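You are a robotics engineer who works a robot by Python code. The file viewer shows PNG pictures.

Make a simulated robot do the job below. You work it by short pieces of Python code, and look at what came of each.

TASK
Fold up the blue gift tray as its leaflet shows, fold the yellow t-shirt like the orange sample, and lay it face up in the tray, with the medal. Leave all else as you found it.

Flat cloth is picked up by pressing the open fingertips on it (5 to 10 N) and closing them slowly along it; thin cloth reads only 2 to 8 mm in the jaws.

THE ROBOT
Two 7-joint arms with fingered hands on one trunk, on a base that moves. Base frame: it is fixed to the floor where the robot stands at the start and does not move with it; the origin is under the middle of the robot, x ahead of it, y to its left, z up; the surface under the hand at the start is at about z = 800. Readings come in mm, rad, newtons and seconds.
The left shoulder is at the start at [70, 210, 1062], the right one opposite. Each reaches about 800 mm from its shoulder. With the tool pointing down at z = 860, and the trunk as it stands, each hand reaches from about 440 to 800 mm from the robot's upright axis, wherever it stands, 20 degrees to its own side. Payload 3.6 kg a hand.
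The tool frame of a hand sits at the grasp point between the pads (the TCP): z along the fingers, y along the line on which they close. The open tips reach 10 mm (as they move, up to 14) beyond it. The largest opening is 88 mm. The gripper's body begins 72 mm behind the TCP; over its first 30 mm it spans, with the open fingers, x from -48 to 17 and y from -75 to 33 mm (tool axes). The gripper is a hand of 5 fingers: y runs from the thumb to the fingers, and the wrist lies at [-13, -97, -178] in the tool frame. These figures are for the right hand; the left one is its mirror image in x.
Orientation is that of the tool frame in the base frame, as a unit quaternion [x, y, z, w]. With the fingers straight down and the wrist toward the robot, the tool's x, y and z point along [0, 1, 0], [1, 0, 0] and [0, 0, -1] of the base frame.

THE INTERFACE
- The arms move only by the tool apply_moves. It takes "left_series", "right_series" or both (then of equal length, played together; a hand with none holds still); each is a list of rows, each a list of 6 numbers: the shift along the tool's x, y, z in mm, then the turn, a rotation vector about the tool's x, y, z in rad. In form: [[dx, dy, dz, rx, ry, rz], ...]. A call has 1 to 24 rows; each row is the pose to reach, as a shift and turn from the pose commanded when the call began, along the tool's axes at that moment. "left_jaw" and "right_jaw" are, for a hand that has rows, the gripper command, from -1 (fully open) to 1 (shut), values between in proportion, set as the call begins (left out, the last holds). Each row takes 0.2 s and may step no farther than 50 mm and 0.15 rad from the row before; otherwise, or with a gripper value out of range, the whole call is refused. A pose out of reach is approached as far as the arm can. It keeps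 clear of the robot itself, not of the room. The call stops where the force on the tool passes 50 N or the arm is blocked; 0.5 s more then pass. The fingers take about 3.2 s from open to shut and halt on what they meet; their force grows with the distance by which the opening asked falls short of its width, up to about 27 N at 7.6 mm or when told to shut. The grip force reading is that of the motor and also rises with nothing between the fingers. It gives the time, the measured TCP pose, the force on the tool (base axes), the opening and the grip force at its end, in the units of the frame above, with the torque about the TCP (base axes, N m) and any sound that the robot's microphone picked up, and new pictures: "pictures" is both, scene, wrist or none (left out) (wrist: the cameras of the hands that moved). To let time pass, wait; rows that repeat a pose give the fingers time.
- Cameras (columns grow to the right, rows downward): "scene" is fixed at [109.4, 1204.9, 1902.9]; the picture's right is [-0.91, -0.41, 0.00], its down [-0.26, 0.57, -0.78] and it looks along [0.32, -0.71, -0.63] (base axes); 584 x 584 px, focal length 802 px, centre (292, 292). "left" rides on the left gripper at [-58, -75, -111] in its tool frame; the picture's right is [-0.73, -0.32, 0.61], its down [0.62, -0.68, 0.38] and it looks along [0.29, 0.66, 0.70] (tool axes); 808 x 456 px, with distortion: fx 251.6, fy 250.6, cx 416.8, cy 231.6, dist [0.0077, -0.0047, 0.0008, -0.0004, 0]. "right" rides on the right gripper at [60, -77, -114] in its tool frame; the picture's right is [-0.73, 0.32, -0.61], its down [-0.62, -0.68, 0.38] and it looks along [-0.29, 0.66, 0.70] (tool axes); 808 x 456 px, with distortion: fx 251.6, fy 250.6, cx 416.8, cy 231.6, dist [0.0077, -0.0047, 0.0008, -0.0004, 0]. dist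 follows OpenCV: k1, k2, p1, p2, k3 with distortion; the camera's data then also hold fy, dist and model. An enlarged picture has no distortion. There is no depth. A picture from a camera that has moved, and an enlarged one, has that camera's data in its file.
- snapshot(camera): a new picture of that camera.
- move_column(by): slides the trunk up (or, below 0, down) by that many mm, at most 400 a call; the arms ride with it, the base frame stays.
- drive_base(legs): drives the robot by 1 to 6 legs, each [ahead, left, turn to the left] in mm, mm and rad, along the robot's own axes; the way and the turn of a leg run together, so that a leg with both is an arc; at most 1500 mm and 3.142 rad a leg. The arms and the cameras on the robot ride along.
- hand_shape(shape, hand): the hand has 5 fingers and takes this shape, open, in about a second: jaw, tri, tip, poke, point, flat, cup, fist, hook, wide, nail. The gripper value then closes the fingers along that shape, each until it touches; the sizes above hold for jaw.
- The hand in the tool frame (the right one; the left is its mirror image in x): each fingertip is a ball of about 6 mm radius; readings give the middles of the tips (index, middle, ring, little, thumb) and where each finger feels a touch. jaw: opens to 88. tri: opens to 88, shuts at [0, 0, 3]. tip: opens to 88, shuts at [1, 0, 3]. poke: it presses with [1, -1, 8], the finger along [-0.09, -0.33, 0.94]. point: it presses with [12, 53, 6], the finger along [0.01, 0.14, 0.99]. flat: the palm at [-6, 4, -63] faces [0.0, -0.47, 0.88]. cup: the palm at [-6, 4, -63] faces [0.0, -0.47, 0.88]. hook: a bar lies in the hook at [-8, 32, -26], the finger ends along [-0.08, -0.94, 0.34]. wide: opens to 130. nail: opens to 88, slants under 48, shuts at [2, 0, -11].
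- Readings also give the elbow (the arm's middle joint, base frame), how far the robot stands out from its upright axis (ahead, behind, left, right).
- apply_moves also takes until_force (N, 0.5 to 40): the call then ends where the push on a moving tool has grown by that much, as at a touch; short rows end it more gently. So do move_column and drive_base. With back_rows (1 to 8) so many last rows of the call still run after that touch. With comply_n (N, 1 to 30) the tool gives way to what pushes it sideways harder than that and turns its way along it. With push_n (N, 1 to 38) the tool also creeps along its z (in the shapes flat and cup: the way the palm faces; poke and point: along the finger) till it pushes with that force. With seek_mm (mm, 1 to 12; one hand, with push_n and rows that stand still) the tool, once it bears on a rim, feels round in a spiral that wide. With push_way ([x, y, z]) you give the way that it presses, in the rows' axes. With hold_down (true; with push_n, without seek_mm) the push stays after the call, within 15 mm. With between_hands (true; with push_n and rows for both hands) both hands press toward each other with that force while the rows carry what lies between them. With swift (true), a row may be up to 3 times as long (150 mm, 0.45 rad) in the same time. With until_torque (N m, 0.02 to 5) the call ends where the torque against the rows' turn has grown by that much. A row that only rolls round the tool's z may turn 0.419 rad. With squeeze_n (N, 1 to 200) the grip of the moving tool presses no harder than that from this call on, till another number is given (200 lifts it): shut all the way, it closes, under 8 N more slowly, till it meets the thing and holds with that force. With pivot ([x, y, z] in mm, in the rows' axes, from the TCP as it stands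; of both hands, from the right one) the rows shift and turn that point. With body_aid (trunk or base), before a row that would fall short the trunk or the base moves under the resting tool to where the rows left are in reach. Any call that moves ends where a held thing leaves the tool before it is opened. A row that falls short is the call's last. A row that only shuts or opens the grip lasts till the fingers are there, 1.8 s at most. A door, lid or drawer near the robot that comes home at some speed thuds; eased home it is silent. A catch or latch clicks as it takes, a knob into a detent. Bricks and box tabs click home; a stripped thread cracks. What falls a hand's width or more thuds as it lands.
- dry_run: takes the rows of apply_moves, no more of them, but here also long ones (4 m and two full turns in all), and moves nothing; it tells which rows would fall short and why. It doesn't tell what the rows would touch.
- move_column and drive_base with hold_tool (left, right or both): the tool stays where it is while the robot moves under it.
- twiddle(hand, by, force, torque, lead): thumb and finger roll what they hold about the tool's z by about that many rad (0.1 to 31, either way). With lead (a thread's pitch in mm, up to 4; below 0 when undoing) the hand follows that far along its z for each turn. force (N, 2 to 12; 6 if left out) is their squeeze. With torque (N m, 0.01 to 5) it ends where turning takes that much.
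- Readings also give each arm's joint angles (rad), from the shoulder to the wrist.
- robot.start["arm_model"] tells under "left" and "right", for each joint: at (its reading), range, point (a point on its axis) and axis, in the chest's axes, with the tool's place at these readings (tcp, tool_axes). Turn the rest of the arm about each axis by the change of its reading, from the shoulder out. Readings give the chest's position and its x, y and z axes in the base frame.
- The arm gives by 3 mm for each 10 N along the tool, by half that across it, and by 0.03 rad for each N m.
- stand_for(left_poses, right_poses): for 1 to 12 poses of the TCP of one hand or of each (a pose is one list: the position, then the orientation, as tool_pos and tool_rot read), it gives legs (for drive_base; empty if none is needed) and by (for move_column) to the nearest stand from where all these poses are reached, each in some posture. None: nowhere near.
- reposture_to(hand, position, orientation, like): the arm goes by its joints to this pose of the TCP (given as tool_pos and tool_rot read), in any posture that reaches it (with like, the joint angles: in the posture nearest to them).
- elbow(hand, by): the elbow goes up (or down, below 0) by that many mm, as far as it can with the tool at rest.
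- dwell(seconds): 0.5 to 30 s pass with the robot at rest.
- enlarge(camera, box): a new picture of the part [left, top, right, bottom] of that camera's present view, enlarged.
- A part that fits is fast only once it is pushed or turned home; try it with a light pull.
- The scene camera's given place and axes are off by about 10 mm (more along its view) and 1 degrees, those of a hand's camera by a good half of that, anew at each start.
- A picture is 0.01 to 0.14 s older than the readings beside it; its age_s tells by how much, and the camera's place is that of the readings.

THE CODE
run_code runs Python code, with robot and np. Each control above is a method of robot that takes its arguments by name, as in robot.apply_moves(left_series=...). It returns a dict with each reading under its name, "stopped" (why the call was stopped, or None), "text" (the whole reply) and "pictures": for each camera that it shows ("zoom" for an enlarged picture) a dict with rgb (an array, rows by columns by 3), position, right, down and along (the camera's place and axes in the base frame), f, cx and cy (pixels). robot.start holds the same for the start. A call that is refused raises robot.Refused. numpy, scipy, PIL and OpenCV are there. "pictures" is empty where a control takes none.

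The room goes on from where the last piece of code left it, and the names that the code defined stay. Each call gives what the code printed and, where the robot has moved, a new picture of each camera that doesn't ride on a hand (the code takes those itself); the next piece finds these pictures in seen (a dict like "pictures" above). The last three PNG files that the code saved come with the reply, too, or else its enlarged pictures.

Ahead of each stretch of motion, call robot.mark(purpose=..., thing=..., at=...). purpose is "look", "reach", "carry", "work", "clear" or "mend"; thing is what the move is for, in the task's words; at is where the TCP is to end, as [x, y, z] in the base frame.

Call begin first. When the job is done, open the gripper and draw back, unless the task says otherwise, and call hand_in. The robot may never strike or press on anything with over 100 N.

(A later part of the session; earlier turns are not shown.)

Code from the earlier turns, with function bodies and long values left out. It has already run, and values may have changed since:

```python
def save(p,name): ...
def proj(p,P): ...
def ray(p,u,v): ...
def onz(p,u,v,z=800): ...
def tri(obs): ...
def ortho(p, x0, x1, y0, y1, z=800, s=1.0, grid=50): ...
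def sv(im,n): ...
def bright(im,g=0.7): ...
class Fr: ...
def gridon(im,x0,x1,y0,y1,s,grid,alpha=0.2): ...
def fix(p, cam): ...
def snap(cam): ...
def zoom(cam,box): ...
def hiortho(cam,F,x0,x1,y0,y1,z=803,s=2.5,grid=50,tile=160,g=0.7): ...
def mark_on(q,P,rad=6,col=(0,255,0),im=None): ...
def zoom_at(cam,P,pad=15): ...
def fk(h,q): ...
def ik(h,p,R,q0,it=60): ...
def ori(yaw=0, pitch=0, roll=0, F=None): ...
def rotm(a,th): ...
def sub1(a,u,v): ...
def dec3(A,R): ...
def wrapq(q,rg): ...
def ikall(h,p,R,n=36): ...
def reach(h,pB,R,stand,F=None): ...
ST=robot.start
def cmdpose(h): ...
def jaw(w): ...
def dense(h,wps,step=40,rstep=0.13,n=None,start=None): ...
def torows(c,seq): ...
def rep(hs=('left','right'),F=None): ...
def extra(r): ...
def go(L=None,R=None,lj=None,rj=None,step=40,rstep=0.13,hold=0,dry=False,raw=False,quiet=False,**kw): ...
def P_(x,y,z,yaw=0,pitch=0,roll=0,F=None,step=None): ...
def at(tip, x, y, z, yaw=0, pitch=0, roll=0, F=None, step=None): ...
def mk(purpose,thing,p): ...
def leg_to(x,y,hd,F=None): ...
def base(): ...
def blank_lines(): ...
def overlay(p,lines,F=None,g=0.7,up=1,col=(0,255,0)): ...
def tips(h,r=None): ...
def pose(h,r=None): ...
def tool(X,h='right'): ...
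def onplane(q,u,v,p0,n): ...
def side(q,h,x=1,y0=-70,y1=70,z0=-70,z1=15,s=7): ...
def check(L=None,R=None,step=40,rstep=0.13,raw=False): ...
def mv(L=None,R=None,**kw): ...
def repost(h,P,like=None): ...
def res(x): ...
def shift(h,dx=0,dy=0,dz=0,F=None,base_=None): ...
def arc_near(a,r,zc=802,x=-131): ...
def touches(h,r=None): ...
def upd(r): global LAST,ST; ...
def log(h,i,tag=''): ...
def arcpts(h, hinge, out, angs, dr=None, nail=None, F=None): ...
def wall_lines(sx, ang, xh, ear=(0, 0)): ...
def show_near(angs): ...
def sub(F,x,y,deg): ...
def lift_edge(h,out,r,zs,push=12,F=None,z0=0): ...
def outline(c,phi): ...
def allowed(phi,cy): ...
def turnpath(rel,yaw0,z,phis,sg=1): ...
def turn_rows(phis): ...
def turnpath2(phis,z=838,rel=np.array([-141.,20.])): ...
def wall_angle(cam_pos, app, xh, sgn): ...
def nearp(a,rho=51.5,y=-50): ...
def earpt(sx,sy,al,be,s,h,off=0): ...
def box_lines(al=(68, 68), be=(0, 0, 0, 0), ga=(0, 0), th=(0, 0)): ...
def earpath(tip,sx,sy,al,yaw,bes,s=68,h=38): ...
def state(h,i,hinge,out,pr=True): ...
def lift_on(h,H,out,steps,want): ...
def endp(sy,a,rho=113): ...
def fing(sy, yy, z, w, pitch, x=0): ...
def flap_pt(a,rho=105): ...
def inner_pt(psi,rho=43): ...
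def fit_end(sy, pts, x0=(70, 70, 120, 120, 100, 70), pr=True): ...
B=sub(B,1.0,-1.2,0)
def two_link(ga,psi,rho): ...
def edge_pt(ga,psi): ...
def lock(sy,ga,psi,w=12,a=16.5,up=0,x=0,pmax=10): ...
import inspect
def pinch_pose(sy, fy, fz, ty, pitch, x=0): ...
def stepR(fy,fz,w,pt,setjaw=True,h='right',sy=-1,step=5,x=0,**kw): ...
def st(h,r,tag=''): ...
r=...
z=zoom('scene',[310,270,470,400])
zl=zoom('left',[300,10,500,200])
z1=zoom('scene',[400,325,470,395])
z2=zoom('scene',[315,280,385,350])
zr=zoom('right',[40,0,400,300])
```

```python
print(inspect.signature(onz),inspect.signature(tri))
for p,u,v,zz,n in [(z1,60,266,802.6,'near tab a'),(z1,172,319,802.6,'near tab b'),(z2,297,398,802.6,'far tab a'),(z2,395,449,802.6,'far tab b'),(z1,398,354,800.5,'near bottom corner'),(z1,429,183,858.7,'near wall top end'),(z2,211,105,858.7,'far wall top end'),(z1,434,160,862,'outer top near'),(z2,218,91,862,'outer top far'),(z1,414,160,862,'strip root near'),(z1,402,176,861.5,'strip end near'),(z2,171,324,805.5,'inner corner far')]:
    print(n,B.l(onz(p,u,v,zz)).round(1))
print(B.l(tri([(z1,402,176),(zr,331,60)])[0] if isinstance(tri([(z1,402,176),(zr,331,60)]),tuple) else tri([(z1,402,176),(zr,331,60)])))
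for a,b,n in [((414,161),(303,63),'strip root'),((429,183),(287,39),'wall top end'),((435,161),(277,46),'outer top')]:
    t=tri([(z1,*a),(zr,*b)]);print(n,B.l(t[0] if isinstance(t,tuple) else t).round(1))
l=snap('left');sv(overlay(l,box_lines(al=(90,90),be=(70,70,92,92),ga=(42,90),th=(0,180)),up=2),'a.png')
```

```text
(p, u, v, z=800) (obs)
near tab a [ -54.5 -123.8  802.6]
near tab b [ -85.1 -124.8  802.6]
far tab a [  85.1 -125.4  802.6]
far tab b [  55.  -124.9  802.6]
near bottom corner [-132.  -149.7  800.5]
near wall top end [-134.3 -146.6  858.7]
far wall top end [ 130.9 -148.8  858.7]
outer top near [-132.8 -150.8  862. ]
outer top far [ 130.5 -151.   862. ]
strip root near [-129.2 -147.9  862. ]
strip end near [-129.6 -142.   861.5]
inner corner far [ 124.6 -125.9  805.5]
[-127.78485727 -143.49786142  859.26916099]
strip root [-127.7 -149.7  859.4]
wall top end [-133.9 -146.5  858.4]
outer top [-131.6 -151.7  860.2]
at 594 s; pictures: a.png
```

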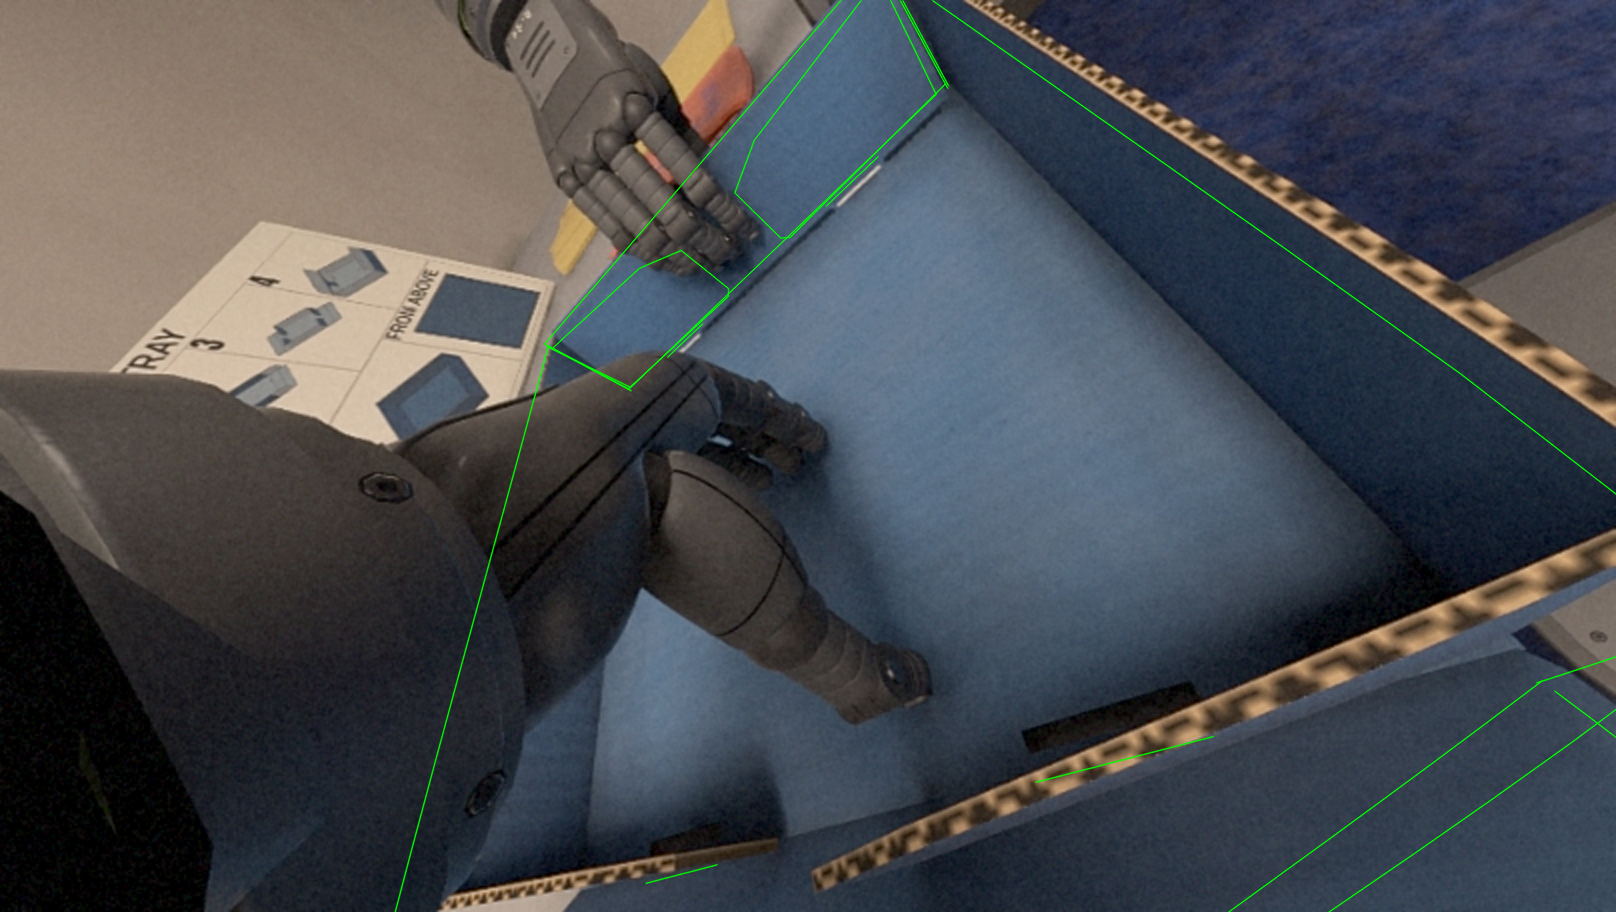

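```python
B=sub(B,0,-7.5,0)
r=go(R=[fing(-1,116,825,26,0),fing(-1,112.5,813.5,26,0)],rj=jaw(25),step=4,quiet=True);st('right',r);print(touches('right'))
r=go(R=[P_(-9,-134,816,90,0),P_(-9,-138.5,818.5,90,0)],rj=1,step=1.2,hold=3,quiet=True);st('right',r);print(touches('right'))
z=zoom('scene',[310,270,470,400]);sv(overlay(z,box_lines(al=(90,90),be=(70,70,92,92),ga=(42,90),th=(0,180)),g=.55,up=2),'a.png')
zl=zoom('left',[300,10,500,200]);sv(bright(zl['rgb'],.55),'b.png');rep()
```

```text
mid [   0.3 -114.9  814.7] th [  -9.6 -147.8  816.8] w 27.2 g 13.2 F [ 1.   3.2 10.1] None []
['right_touch: [[5.4, 17.8, 3.8], [-8.9, 17.7, 3.9], [-23.4, 16.9, 2.1], -, [0.5, -8.1, 1.2]]']
 mid [   0.6 -117.3  814.9] th [  -9.9 -147.   819.4] w 21.4 g 26.7 F [2.6 6.5 3.7] None []
['right_touch: [[4.3, 17.4, 4.3], [-9.8, 17.0, 5.3], [-23.0, 15.9, 0.8], [-36.0, 12.0, -8.1], [1.5, -5.8, -0.4]]']
L tcp [-20.9  70.9 810.8] y [ 0.17 -0.98  0.02] z [ 0.01 -0.02 -1.  ] F [ 1.  -2.5 26.2] w 74.5 g 0.0 q [ 1.73  0.66 -2.02  1.75  2.   -0.59 -0.58]
R tcp [  -8.7 -137.7  818.6] y [-0.    1.   -0.01] z [-0.   -0.01 -1.  ] F [2.6 6.5 3.7] w 21.4 g 26.7 q [ 1.33  0.87 -1.44  1.61  1.93 -1.13 -0.97]
at 602 s; pictures: scene, a.png, b.png
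```

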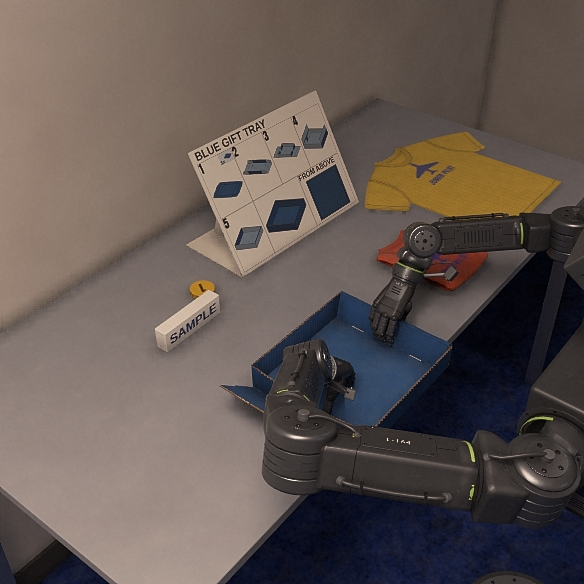

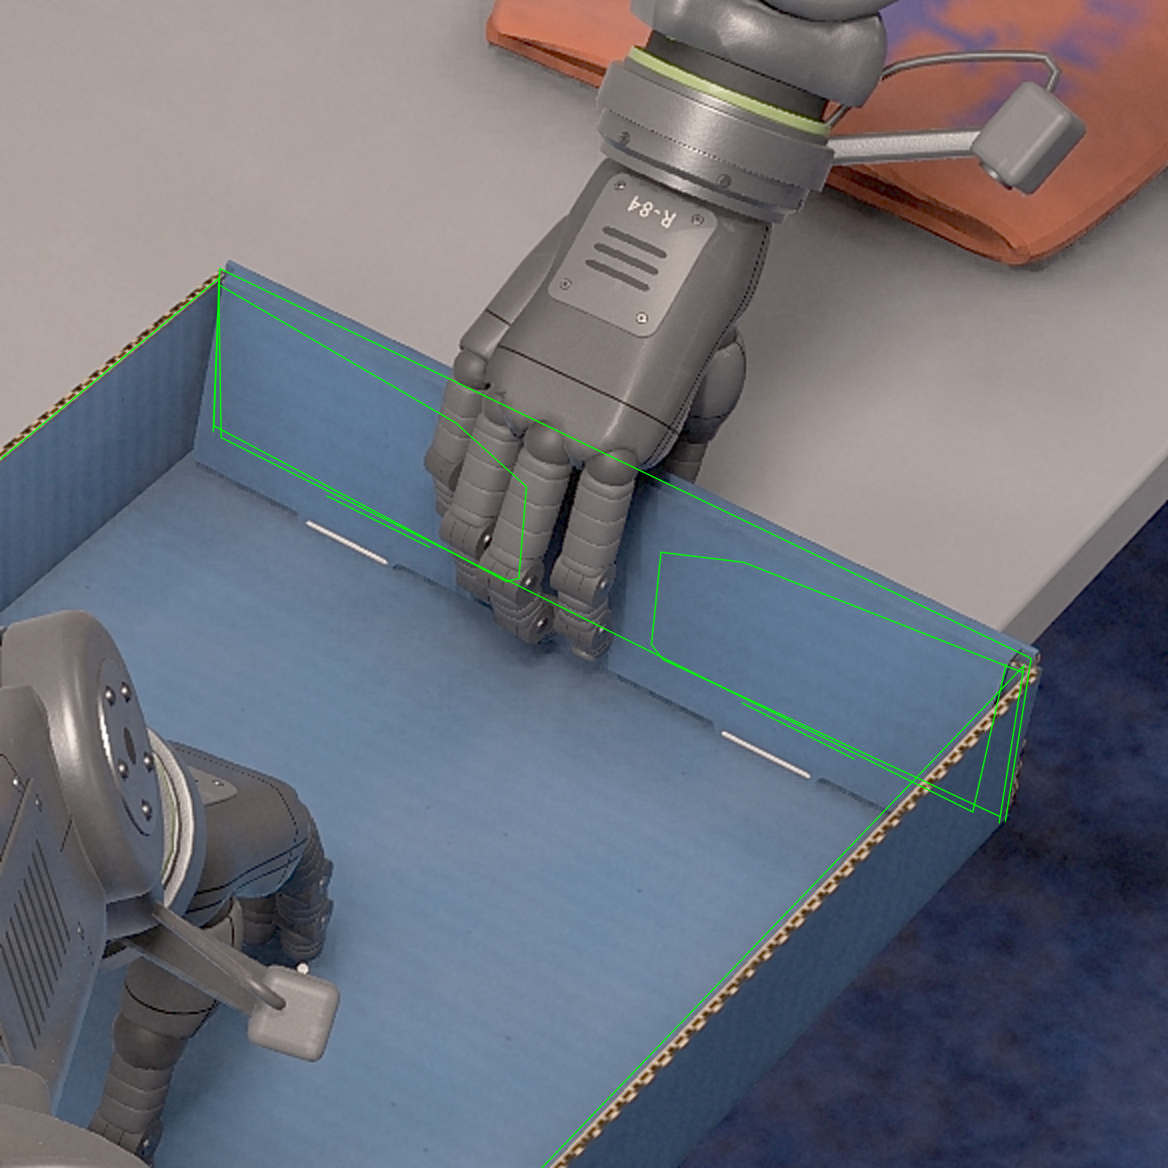

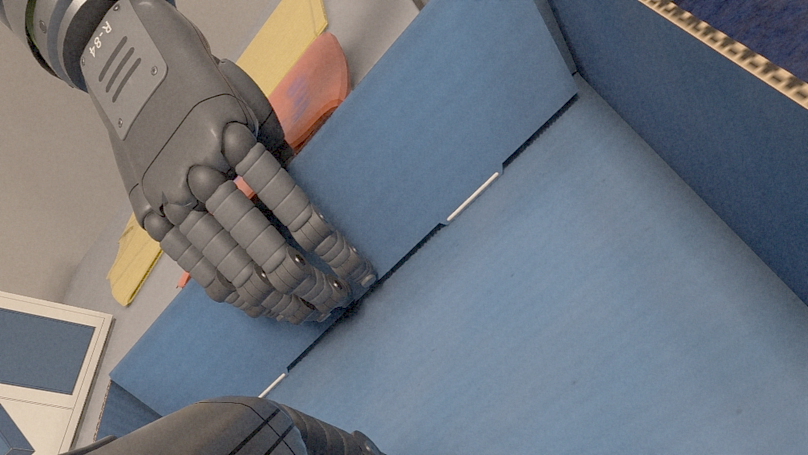

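```python
r=go(R=[P_(-9,-140,818.5,90,-6),P_(-9,-142,819,90,-12)],step=1,rstep=0.025,hold=3,quiet=True);st('right',r);print(touches('right'))
z=zoom('scene',[310,270,470,400]);sv(overlay(z,box_lines(al=(90,90),be=(70,70,92,92),ga=(42,90),th=(0,180)),g=.55,up=2),'a.png')
zl=zoom('left',[300,10,500,200]);sv(bright(zl['rgb'],.55),'b.png');rep()
```

```text
mid [   1.8 -130.3  816.5] th [  -8.8 -148.   817.1] w 11.9 g 26.5 F [-1.3  1.4 -1.3] None []
['right_touch: [[1.6, 8.6, 2.4], [-10.2, 8.1, 1.1], [-23.0, 8.6, -1.0], [-36.7, 9.5, -10.9], [-0.4, -1.1, 0.3]]']
L tcp [-21.   70.6 810.8] y [ 0.17 -0.98  0.02] z [ 0.01 -0.02 -1.  ] F [ 0.1 -0.5 26.8] w 74.5 g 0.0 q [ 1.72  0.66 -2.02  1.75  2.   -0.59 -0.58]
R tcp [  -9.  -143.2  816.8] y [-0.01  0.98  0.2 ] z [-0.01  0.2  -0.98] F [-1.3  1.4 -1.3] w 11.9 g 26.5 q [ 1.21  0.92 -1.35  1.56  2.13 -1.08 -1.18]
at 609 s; pictures: scene, a.png, b.png
```

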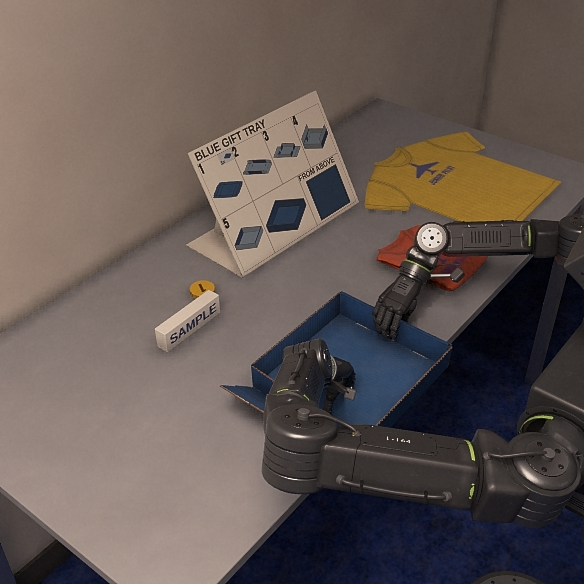

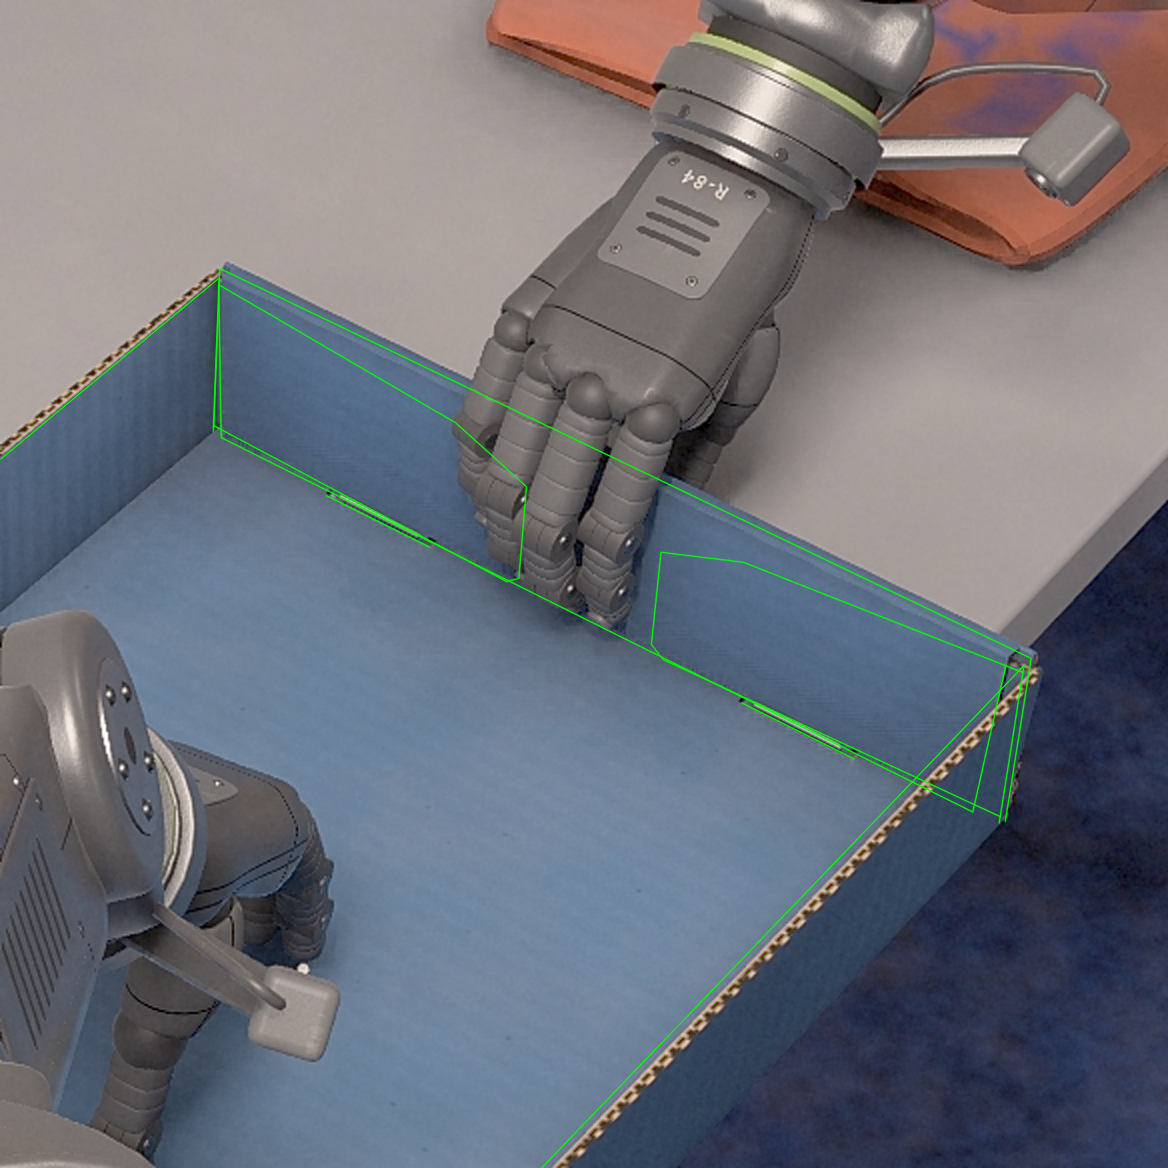

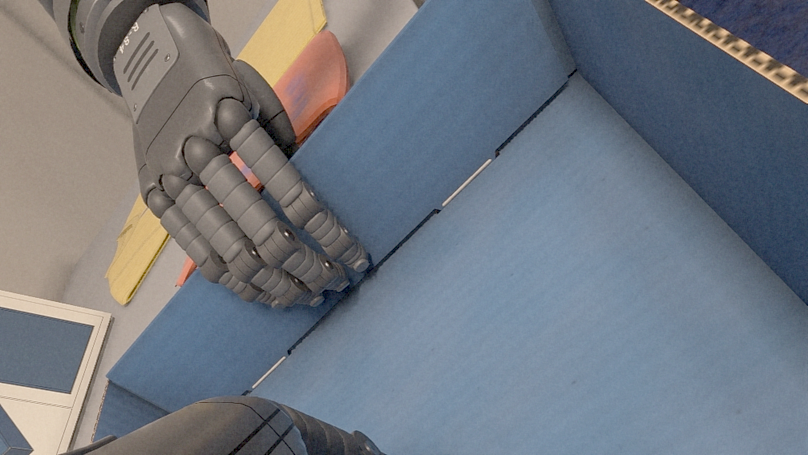

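```python
print([l for l in LAST['text'].split('\n') if not l.startswith(('left_','right_'))])
z0=zoom('scene',[395,330,445,380]);sv(bright(z0['rgb'],.55),'a.png')
r=go(R=[P_(-9,-139.5,816,90,-4),P_(-9,-138.5,813,90,3)],step=1.5,rstep=0.05,hold=2,quiet=True);st('right',r);print([l for l in LAST['text'].split('\n') if not l.startswith(('left_','right_'))])
z1=zoom('scene',[395,330,445,380]);sv(bright(z1['rgb'],.55),'b.png')
zl=zoom('left',[300,10,500,200]);sv(bright(zl['rgb'],.55),'c.png');rep()
```

```text
['time_s: 606.7', "right joints allow a turn about the tool's z of: [3.84, -0.873]", 'trunk travel left (down, up): [-599.0, 341.0]', 'robot x, y, heading: [-34.8, 298.1, -0.268]', 'stands out: [570.0, 270.0, 450.0, 510.0]', 'chest position: [-34.8, 298.0, 1064.7]', 'chest axes: [[0.9644, -0.2644, -0.0002], [0.2644, 0.9644, 0.0007], [0.0, -0.0008, 1.0]]']
 mid [   1.4 -130.4  815.4] th [  -9.7 -146.6  817.2] w 10.5 g 27.5 F [ 0.6 -6.1  5.4] None []
['time_s: 613.8', "right joints allow a turn about the tool's z of: [3.316, -1.047]", 'trunk travel left (down, up): [-599.0, 341.0]', 'robot x, y, heading: [-34.8, 298.0, -0.268]', 'stands out: [570.0, 270.0, 450.0, 490.0]', 'chest position: [-36.0, 297.9, 1062.2]', 'chest axes: [[0.9644, -0.2645, 0.0008], [0.2645, 0.9644, 0.0011], [-0.0011, -0.0008, 1.0]]']
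L tcp [-21.2  70.8 810.9] y [ 0.17 -0.98  0.02] z [ 0.01 -0.02 -1.  ] F [-1.   2.1 24.6] w 74.8 g 0.1 q [ 1.72  0.66 -2.02  1.75  2.   -0.59 -0.58]
R tcp [  -8.4 -140.8  817.2] y [ 0.01  1.   -0.05] z [ 0.01 -0.05 -1.  ] F [ 0.6 -6.1  5.4] w 10.5 g 27.5 q [ 1.38  0.86 -1.5   1.62  1.91 -1.11 -0.93]
at 616 s; pictures: scene, a.png, b.png, c.png
```

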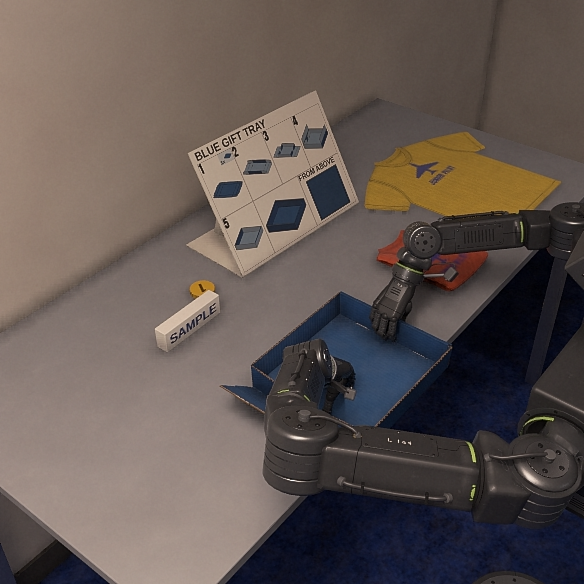

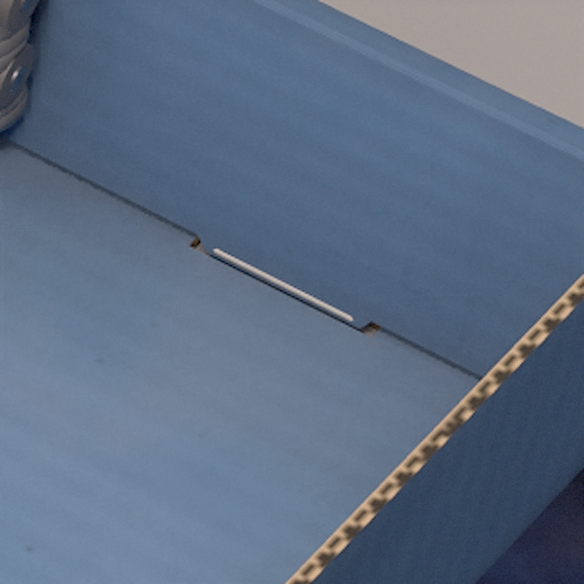

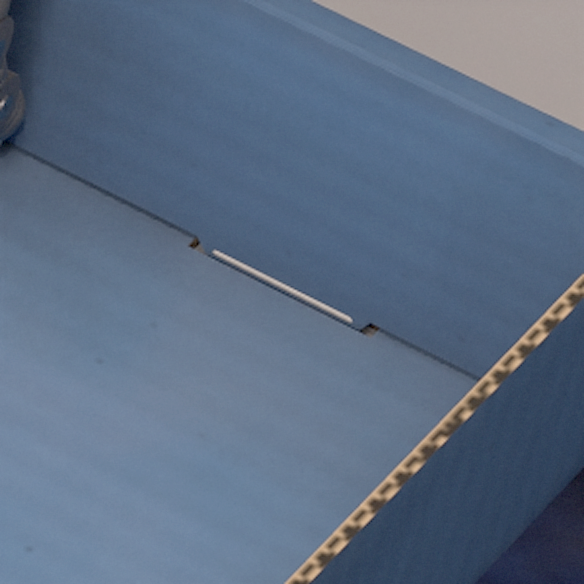

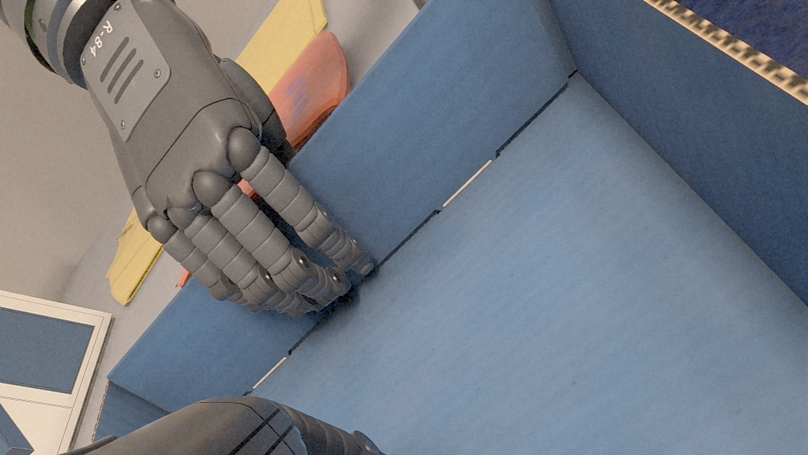

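```python
pp=at(np.array([2,50.2,2.6]),84,-137.5,872.5,-90,0)
path=[P_(-15,65,850,-82,0),P_(65,0,885,-88,0),(pp[0]+[0,0,10],pp[1]),pp]
mk('work','right end wall of the blue gift tray',pp)
mv(L=path,step=25,quiet=True);st('left',LAST)
z=zoom('scene',[310,270,470,400]);sv(overlay(z,box_lines(al=(90,90),be=(70,70,92,92),ga=(42,90),th=(0,180)),g=.55,up=2),'a.png')
print(B.l(tips('left')).round(1))
```

```text
mid [  92.6 -134.   862.7] th [ 82.4 -35.2 868. ] w 85.0 g 0.1 F [-0.1  4.5  4.4] None []
[[  78.7 -134.   865.4]
 [  92.6 -134.   862.7]
 [ 106.4 -137.   866.1]
 [ 119.6 -134.2  882.4]
 [  82.4  -35.2  868. ]]
at 619 s; pictures: scene, a.png
```

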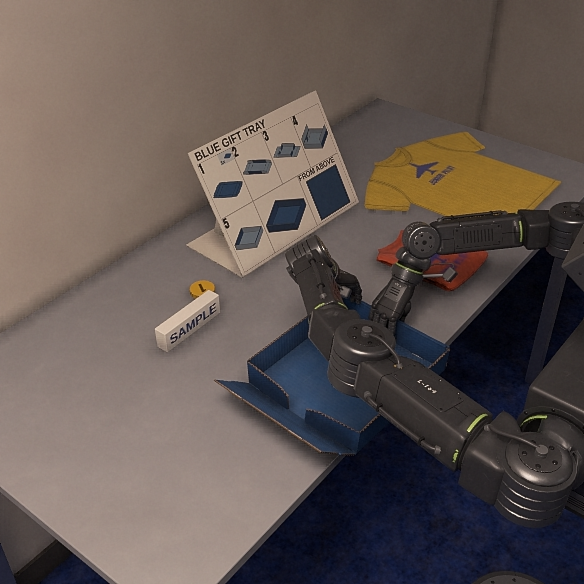

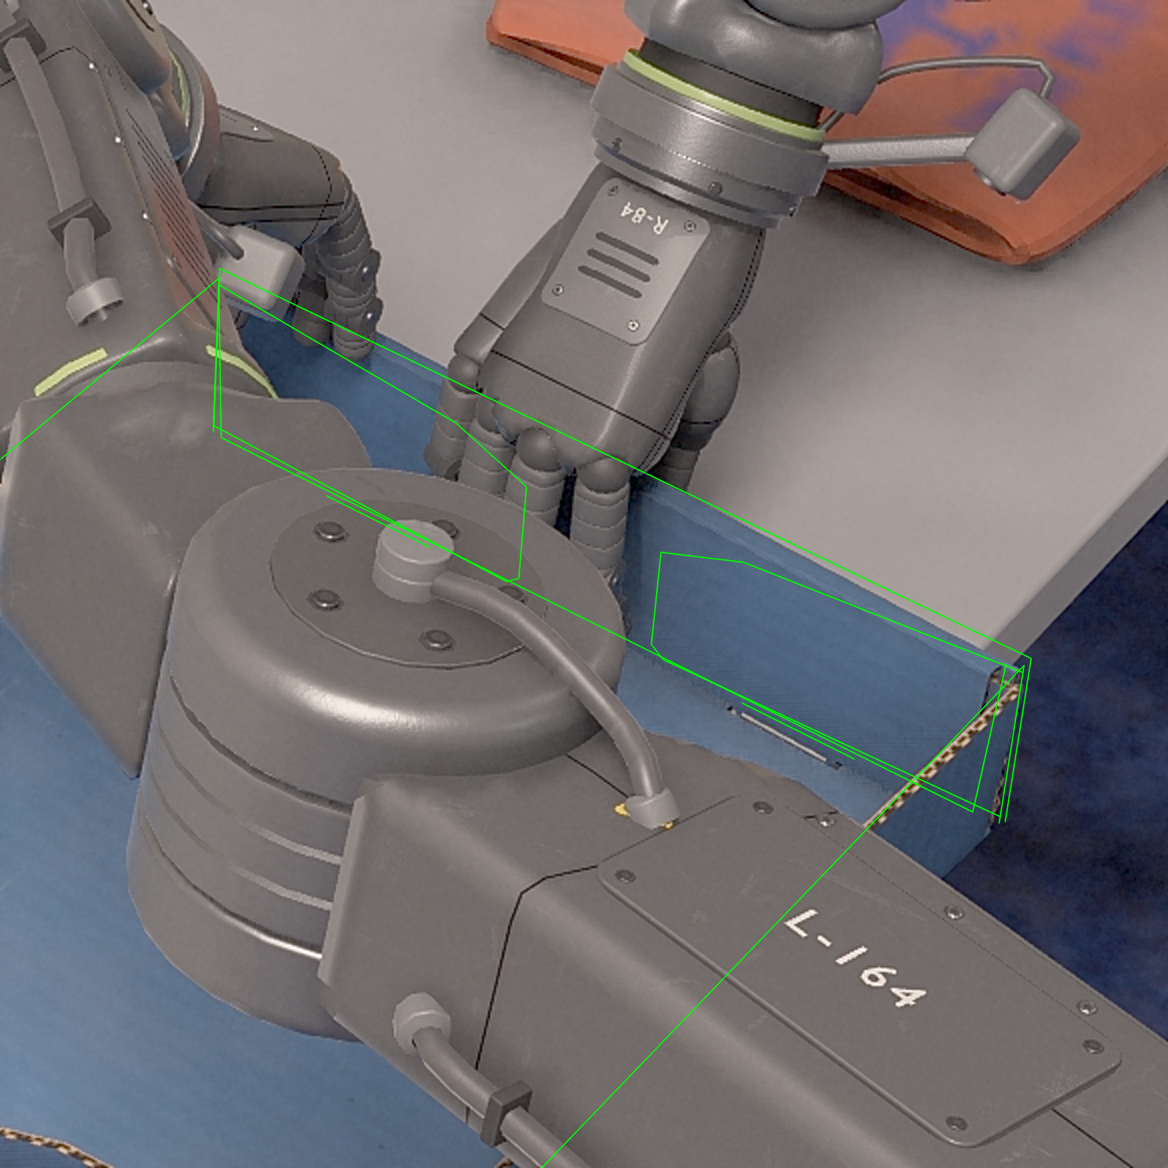

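```python
print(touches('left'),touches('right'));rep();print(B.l(cmdpose('left')[0]).round(1));print(LAST['text'])
zl=zoom('left',[330,130,560,330]);sv(bright(zl['rgb'],.55),'a.png')
z=zoom('scene',[325,280,385,340]);sv(bright(z['rgb'],.55),'b.png')
zr=snap('right');sv(bright(zr['rgb'],.55),'c.png')
```

```text
['left_touch: [[-6.9, 52.8, 6.1], [7.2, 53.0, 6.4], -, -, -]'] ['right_touch: [[6.8, 7.5, 2.0], [-9.3, 8.3, 2.0], [-22.5, 6.3, -1.3], [-36.8, 6.0, -11.4], [0.3, -1.1, -0.4]]']
L tcp [ 82.8 -85.9 867.8] y [ 0.01 -1.   -0.02] z [-0.02  0.02 -1.  ] F [-0.1  4.5  4.4] w 85.0 g 0.1 q [ 1.6  -0.06 -1.74  0.69  2.23 -1.1  -0.96]
R tcp [  -6.9 -139.4  816.9] y [ 0.01  1.   -0.05] z [ 0.   -0.05 -1.  ] F [ 2.4 -3.3  5.5] w 10.5 g 26.9 q [ 1.38  0.87 -1.5   1.63  1.91 -1.1  -0.93]
[ 82.8 -86.6 866.5]
time_s: 619.4
left_tool_pos: [514.0, 41.3, 867.8]
left_tool_rot: [0.992, -0.127, -0.007, -0.011]
left_ft_force: [1.1, 4.4, 4.4]
left_moment: [-0.37, 0.18, 0.01]
left_grip_width: 85.0
left_grip_force: 0.1
left_shape: jaw
left_fingertips: [[-4.5, 48.1, 1.5], [9.5, 48.2, 4.0], [23.2, 51.3, 0.3], [36.1, 48.3, -16.2], [0.0, -50.7, 0.8]]
left_touch: [[-6.9, 52.8, 6.1], [7.2, 53.0, 6.4], -, -, -]
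left_joint angles: [1.602, -0.056, -1.735, 0.689, 2.232, -1.1, -0.965]
left_elbow: [370.0, 359.0, 1068.0]
right_tool_pos: [413.5, 13.0, 816.9]
right_tool_rot: [0.138, 0.99, -0.023, -0.001]
right_ft_force: [1.5, -3.8, 5.5]
right_moment: [0.12, 0.13, 0.12]
right_grip_width: 10.5
right_grip_force: 26.9
right_shape: jaw
right_fingertips: [[7.1, 10.5, 2.3], [-9.4, 10.9, 2.8], [-23.2, 12.7, -0.6], [-35.8, 9.2, -10.0], [2.4, -4.4, -0.4]]
right_touch: [[6.8, 7.5, 2.0], [-9.3, 8.3, 2.0], [-22.5, 6.3, -1.3], [-36.8, 6.0, -11.4], [0.3, -1.1, -0.4]]
right_joint angles: [1.377, 0.867, -1.496, 1.632, 1.906, -1.103, -0.927]
right_elbow: [129.0, -187.0, 1023.0]
left joints allow a turn about the tool's z of: [0.175, -1.571]
trunk travel left (down, up): [-599.0, 341.0]
robot x, y, heading: [-34.7, 298.1, -0.268]
stands out: [660.0, 270.0, 270.0, 500.0]
chest position: [-32.7, 297.5, 1063.2]
chest axes: [[0.9644, -0.2643, -0.0023], [0.2643, 0.9644, 0.0007], [0.0021, -0.0012, 1.0]]
at 619 s; pictures: a.png, b.png, c.png
```

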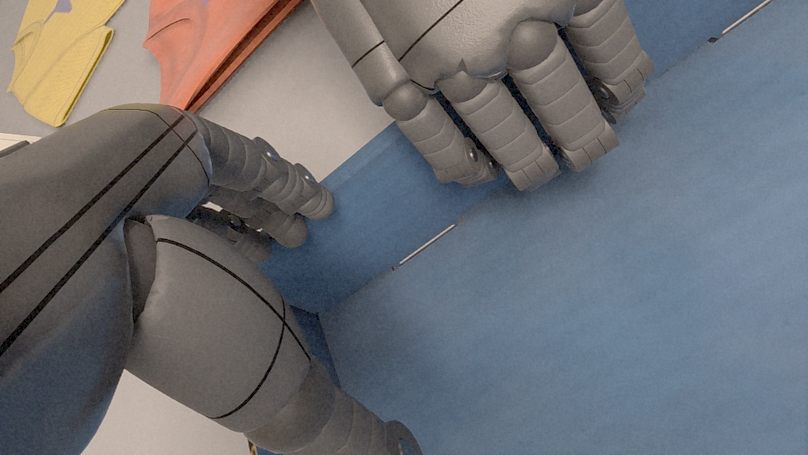

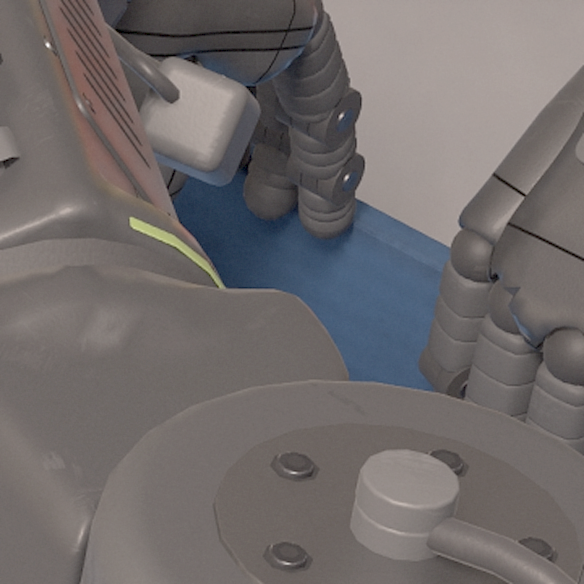

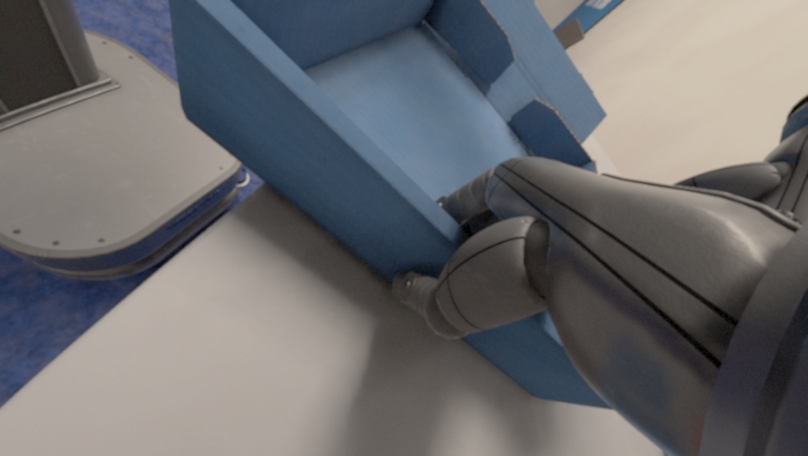

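```python
p,R=pose('left');pl=B.l(p)
path=[(B.w(pl+[0,-1,9]),R),(B.w(pl+[0,-6,9]),R),(B.w(pl+[0,-6,6]),R)]
go(L=path,raw=True,quiet=True);st('left',LAST);print(touches('left'))
r=go(L=[cmdpose('left')]*7,raw=True,push_n=22,quiet=True);st('left',r);print(r['text'])
z1=zoom('scene',[395,330,445,380]);sv(bright(z1['rgb'],.55),'b.png')
zl=zoom('left',[330,130,560,330]);sv(bright(zl['rgb'],.55),'a.png')
```

```text
mid [  91.7 -141.8  869.4] th [ 82.2 -41.7 874.1] w 85.3 g 0.2 F [ 0.1  1.1 -0.1] None []
[]
 mid [  91.8 -143.3  867. ] th [ 82.9 -41.5 867.7] w 86.0 g 0.0 F [-2.6  4.7 22.8] None ['heard: click, click']
time_s: 622.3
left_tool_pos: [512.8, 35.2, 869.3]
left_tool_rot: [0.992, -0.128, -0.003, 0.008]
left_ft_force: [-1.3, 5.2, 22.8]
left_mean force: [-0.24, 3.96, 16.71]
left_moment: [-1.23, 0.21, -0.16]
left_grip_width: 86.0
left_grip_force: 0.0
left_shape: jaw
left_fingertips: [[-5.0, 50.1, 2.8], [8.3, 51.2, 3.1], [23.2, 51.3, 0.3], [36.1, 48.3, -16.2], [0.0, -50.7, 0.8]]
left_touch: [-, [9.5, 53.9, 9.1], -, -, -]
left_joint angles: [1.553, -0.059, -1.621, 0.67, 2.136, -1.107, -0.97]
left_elbow: [369.0, 357.0, 1057.0]
right_tool_pos: [412.3, 13.3, 816.8]
right_tool_rot: [0.138, 0.99, -0.023, 0.0]
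right_ft_force: [1.0, -4.2, 5.0]
right_mean force: [0.23, -3.67, 5.32]
right_moment: [0.11, 0.06, 0.13]
right_grip_width: 10.9
right_grip_force: 28.0
right_shape: jaw
right_fingertips: [[5.4, 11.4, 2.8], [-9.9, 10.6, 1.4], [-23.2, 12.7, -0.6], [-37.0, 9.4, -10.1], [-0.4, -4.8, -0.2]]
right_touch: [[4.8, 7.2, 3.4], [-9.2, 7.7, 3.1], [-22.7, 7.0, -0.6], [-36.3, 5.7, -10.8], [0.3, -1.9, 0.5]]
right_joint angles: [1.374, 0.864, -1.496, 1.623, 1.908, -1.101, -0.934]
right_elbow: [130.0, -187.0, 1023.0]
left joints allow a turn about the tool's z of: [0.0, -1.571]
trunk travel left (down, up): [-599.0, 341.0]
robot x, y, heading: [-34.7, 298.1, -0.268]
stands out: [660.0, 270.0, 270.0, 490.0]
chest position: [-35.4, 298.9, 1063.8]
chest axes: [[0.9644, -0.2644, 0.0006], [0.2644, 0.9644, 0.0001], [-0.0006, 0.0001, 1.0]]
heard: click, click
at 622 s; pictures: scene, b.png, a.png
```

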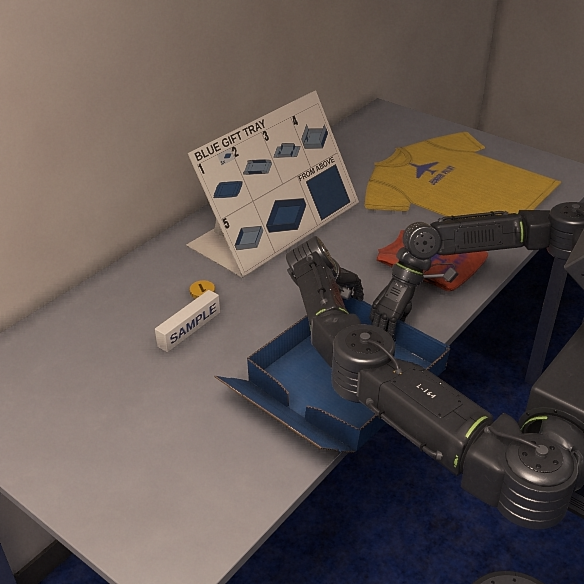

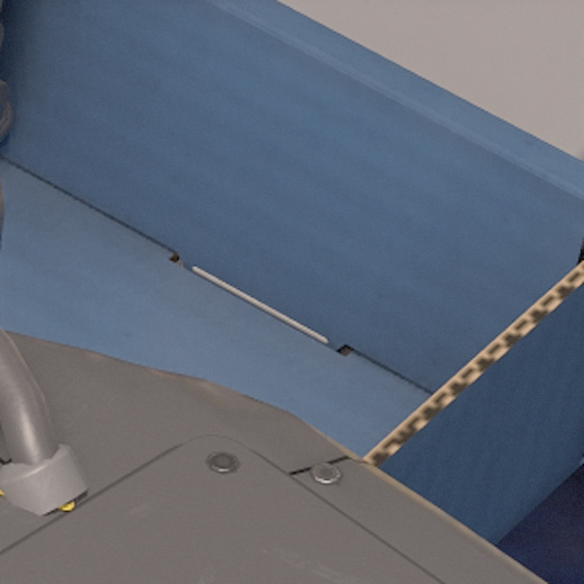

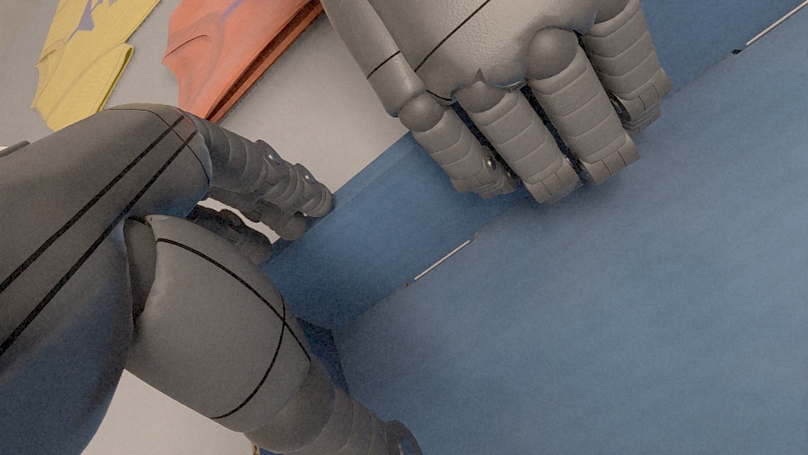

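```python
mk('reach','left end wall of the blue gift tray',P_(9,265,925,-90,-20))
Lp=[shift('left',0,0,14),P_(75,-60,905,-90,0),P_(40,110,935,-90,-8),P_(9,265,925,-90,-20)]
Rp=[P_(-8,-139,818,90,0),P_(-8,-139,850,90,0),P_(-12,-130,888,88,0),P_(-20,-50,880,82,0),P_(-20,-30,840,80,0),P_(-20,-30,816,80,0)]
# first let go
go(L=[shift('left',0,0,6),shift('left',0,0,14),shift('left',0,0,20)],R=[P_(-7,-139,816,90,2),P_(-7,-139,817,90,1),P_(-7,-139,820,90,0)],raw=True,rj=jaw(78),lj=jaw(56),quiet=True)
print(check(L=Lp[1:],R=Rp[1:],step=25))
mv(L=Lp[1:],R=Rp[1:],step=25)
r=go(R=[cmdpose('right')]*6,raw=True,push_n=28,hold_down=True,quiet=True);st('right',r)
z=zoom('scene',[200,270,470,480]);sv(overlay(z,box_lines(al=(90,90),be=(75,75,90,90),ga=(42,90),th=(0,180)),g=.55,up=2),'a.png')
zr=snap('right');sv(overlay(zr,box_lines(al=(90,90),be=(75,75,90,90),ga=(42,90),th=(0,180)),g=.6,up=1.5),'b.png')
zl=snap('left');sv(overlay(zl,box_lines(al=(90,90),be=(75,75,90,90),ga=(42,90),th=(0,180)),g=.6,up=1.5),'c.png')
```

```text
(True, 'every row is in reach')
  > left joints allow a turn about the tool's z of: [0.175, -3.316]
  > right joints allow a turn about the tool's z of: [3.142, -1.222]
L tcp [  9.8 264.5 925.2] y [-0.   -0.94  0.34] z [ 0.   -0.34 -0.94] F [-0.6  0.9 -0.3] w 57.1 g 0.0 q [ 1.46  1.05 -1.41  1.38  2.46 -1.32 -1.35]
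R tcp [-20.5 -30.2 816.6] y [ 0.17  0.99 -0.  ] z [-0. -0. -1.] F [ 0.7  0.2 -0.3] w 78.9 g 0.0 q [ 1.39  0.7  -1.54  1.75  1.68 -0.91 -0.45]
 mid [ -3.1  11.8 808.9] th [-28.1 -74.8 808.4] w 74.8 g 0.0 F [-1.  -2.3 28.9] None []
at 631 s; pictures: scene, a.png, b.png, c.png
```

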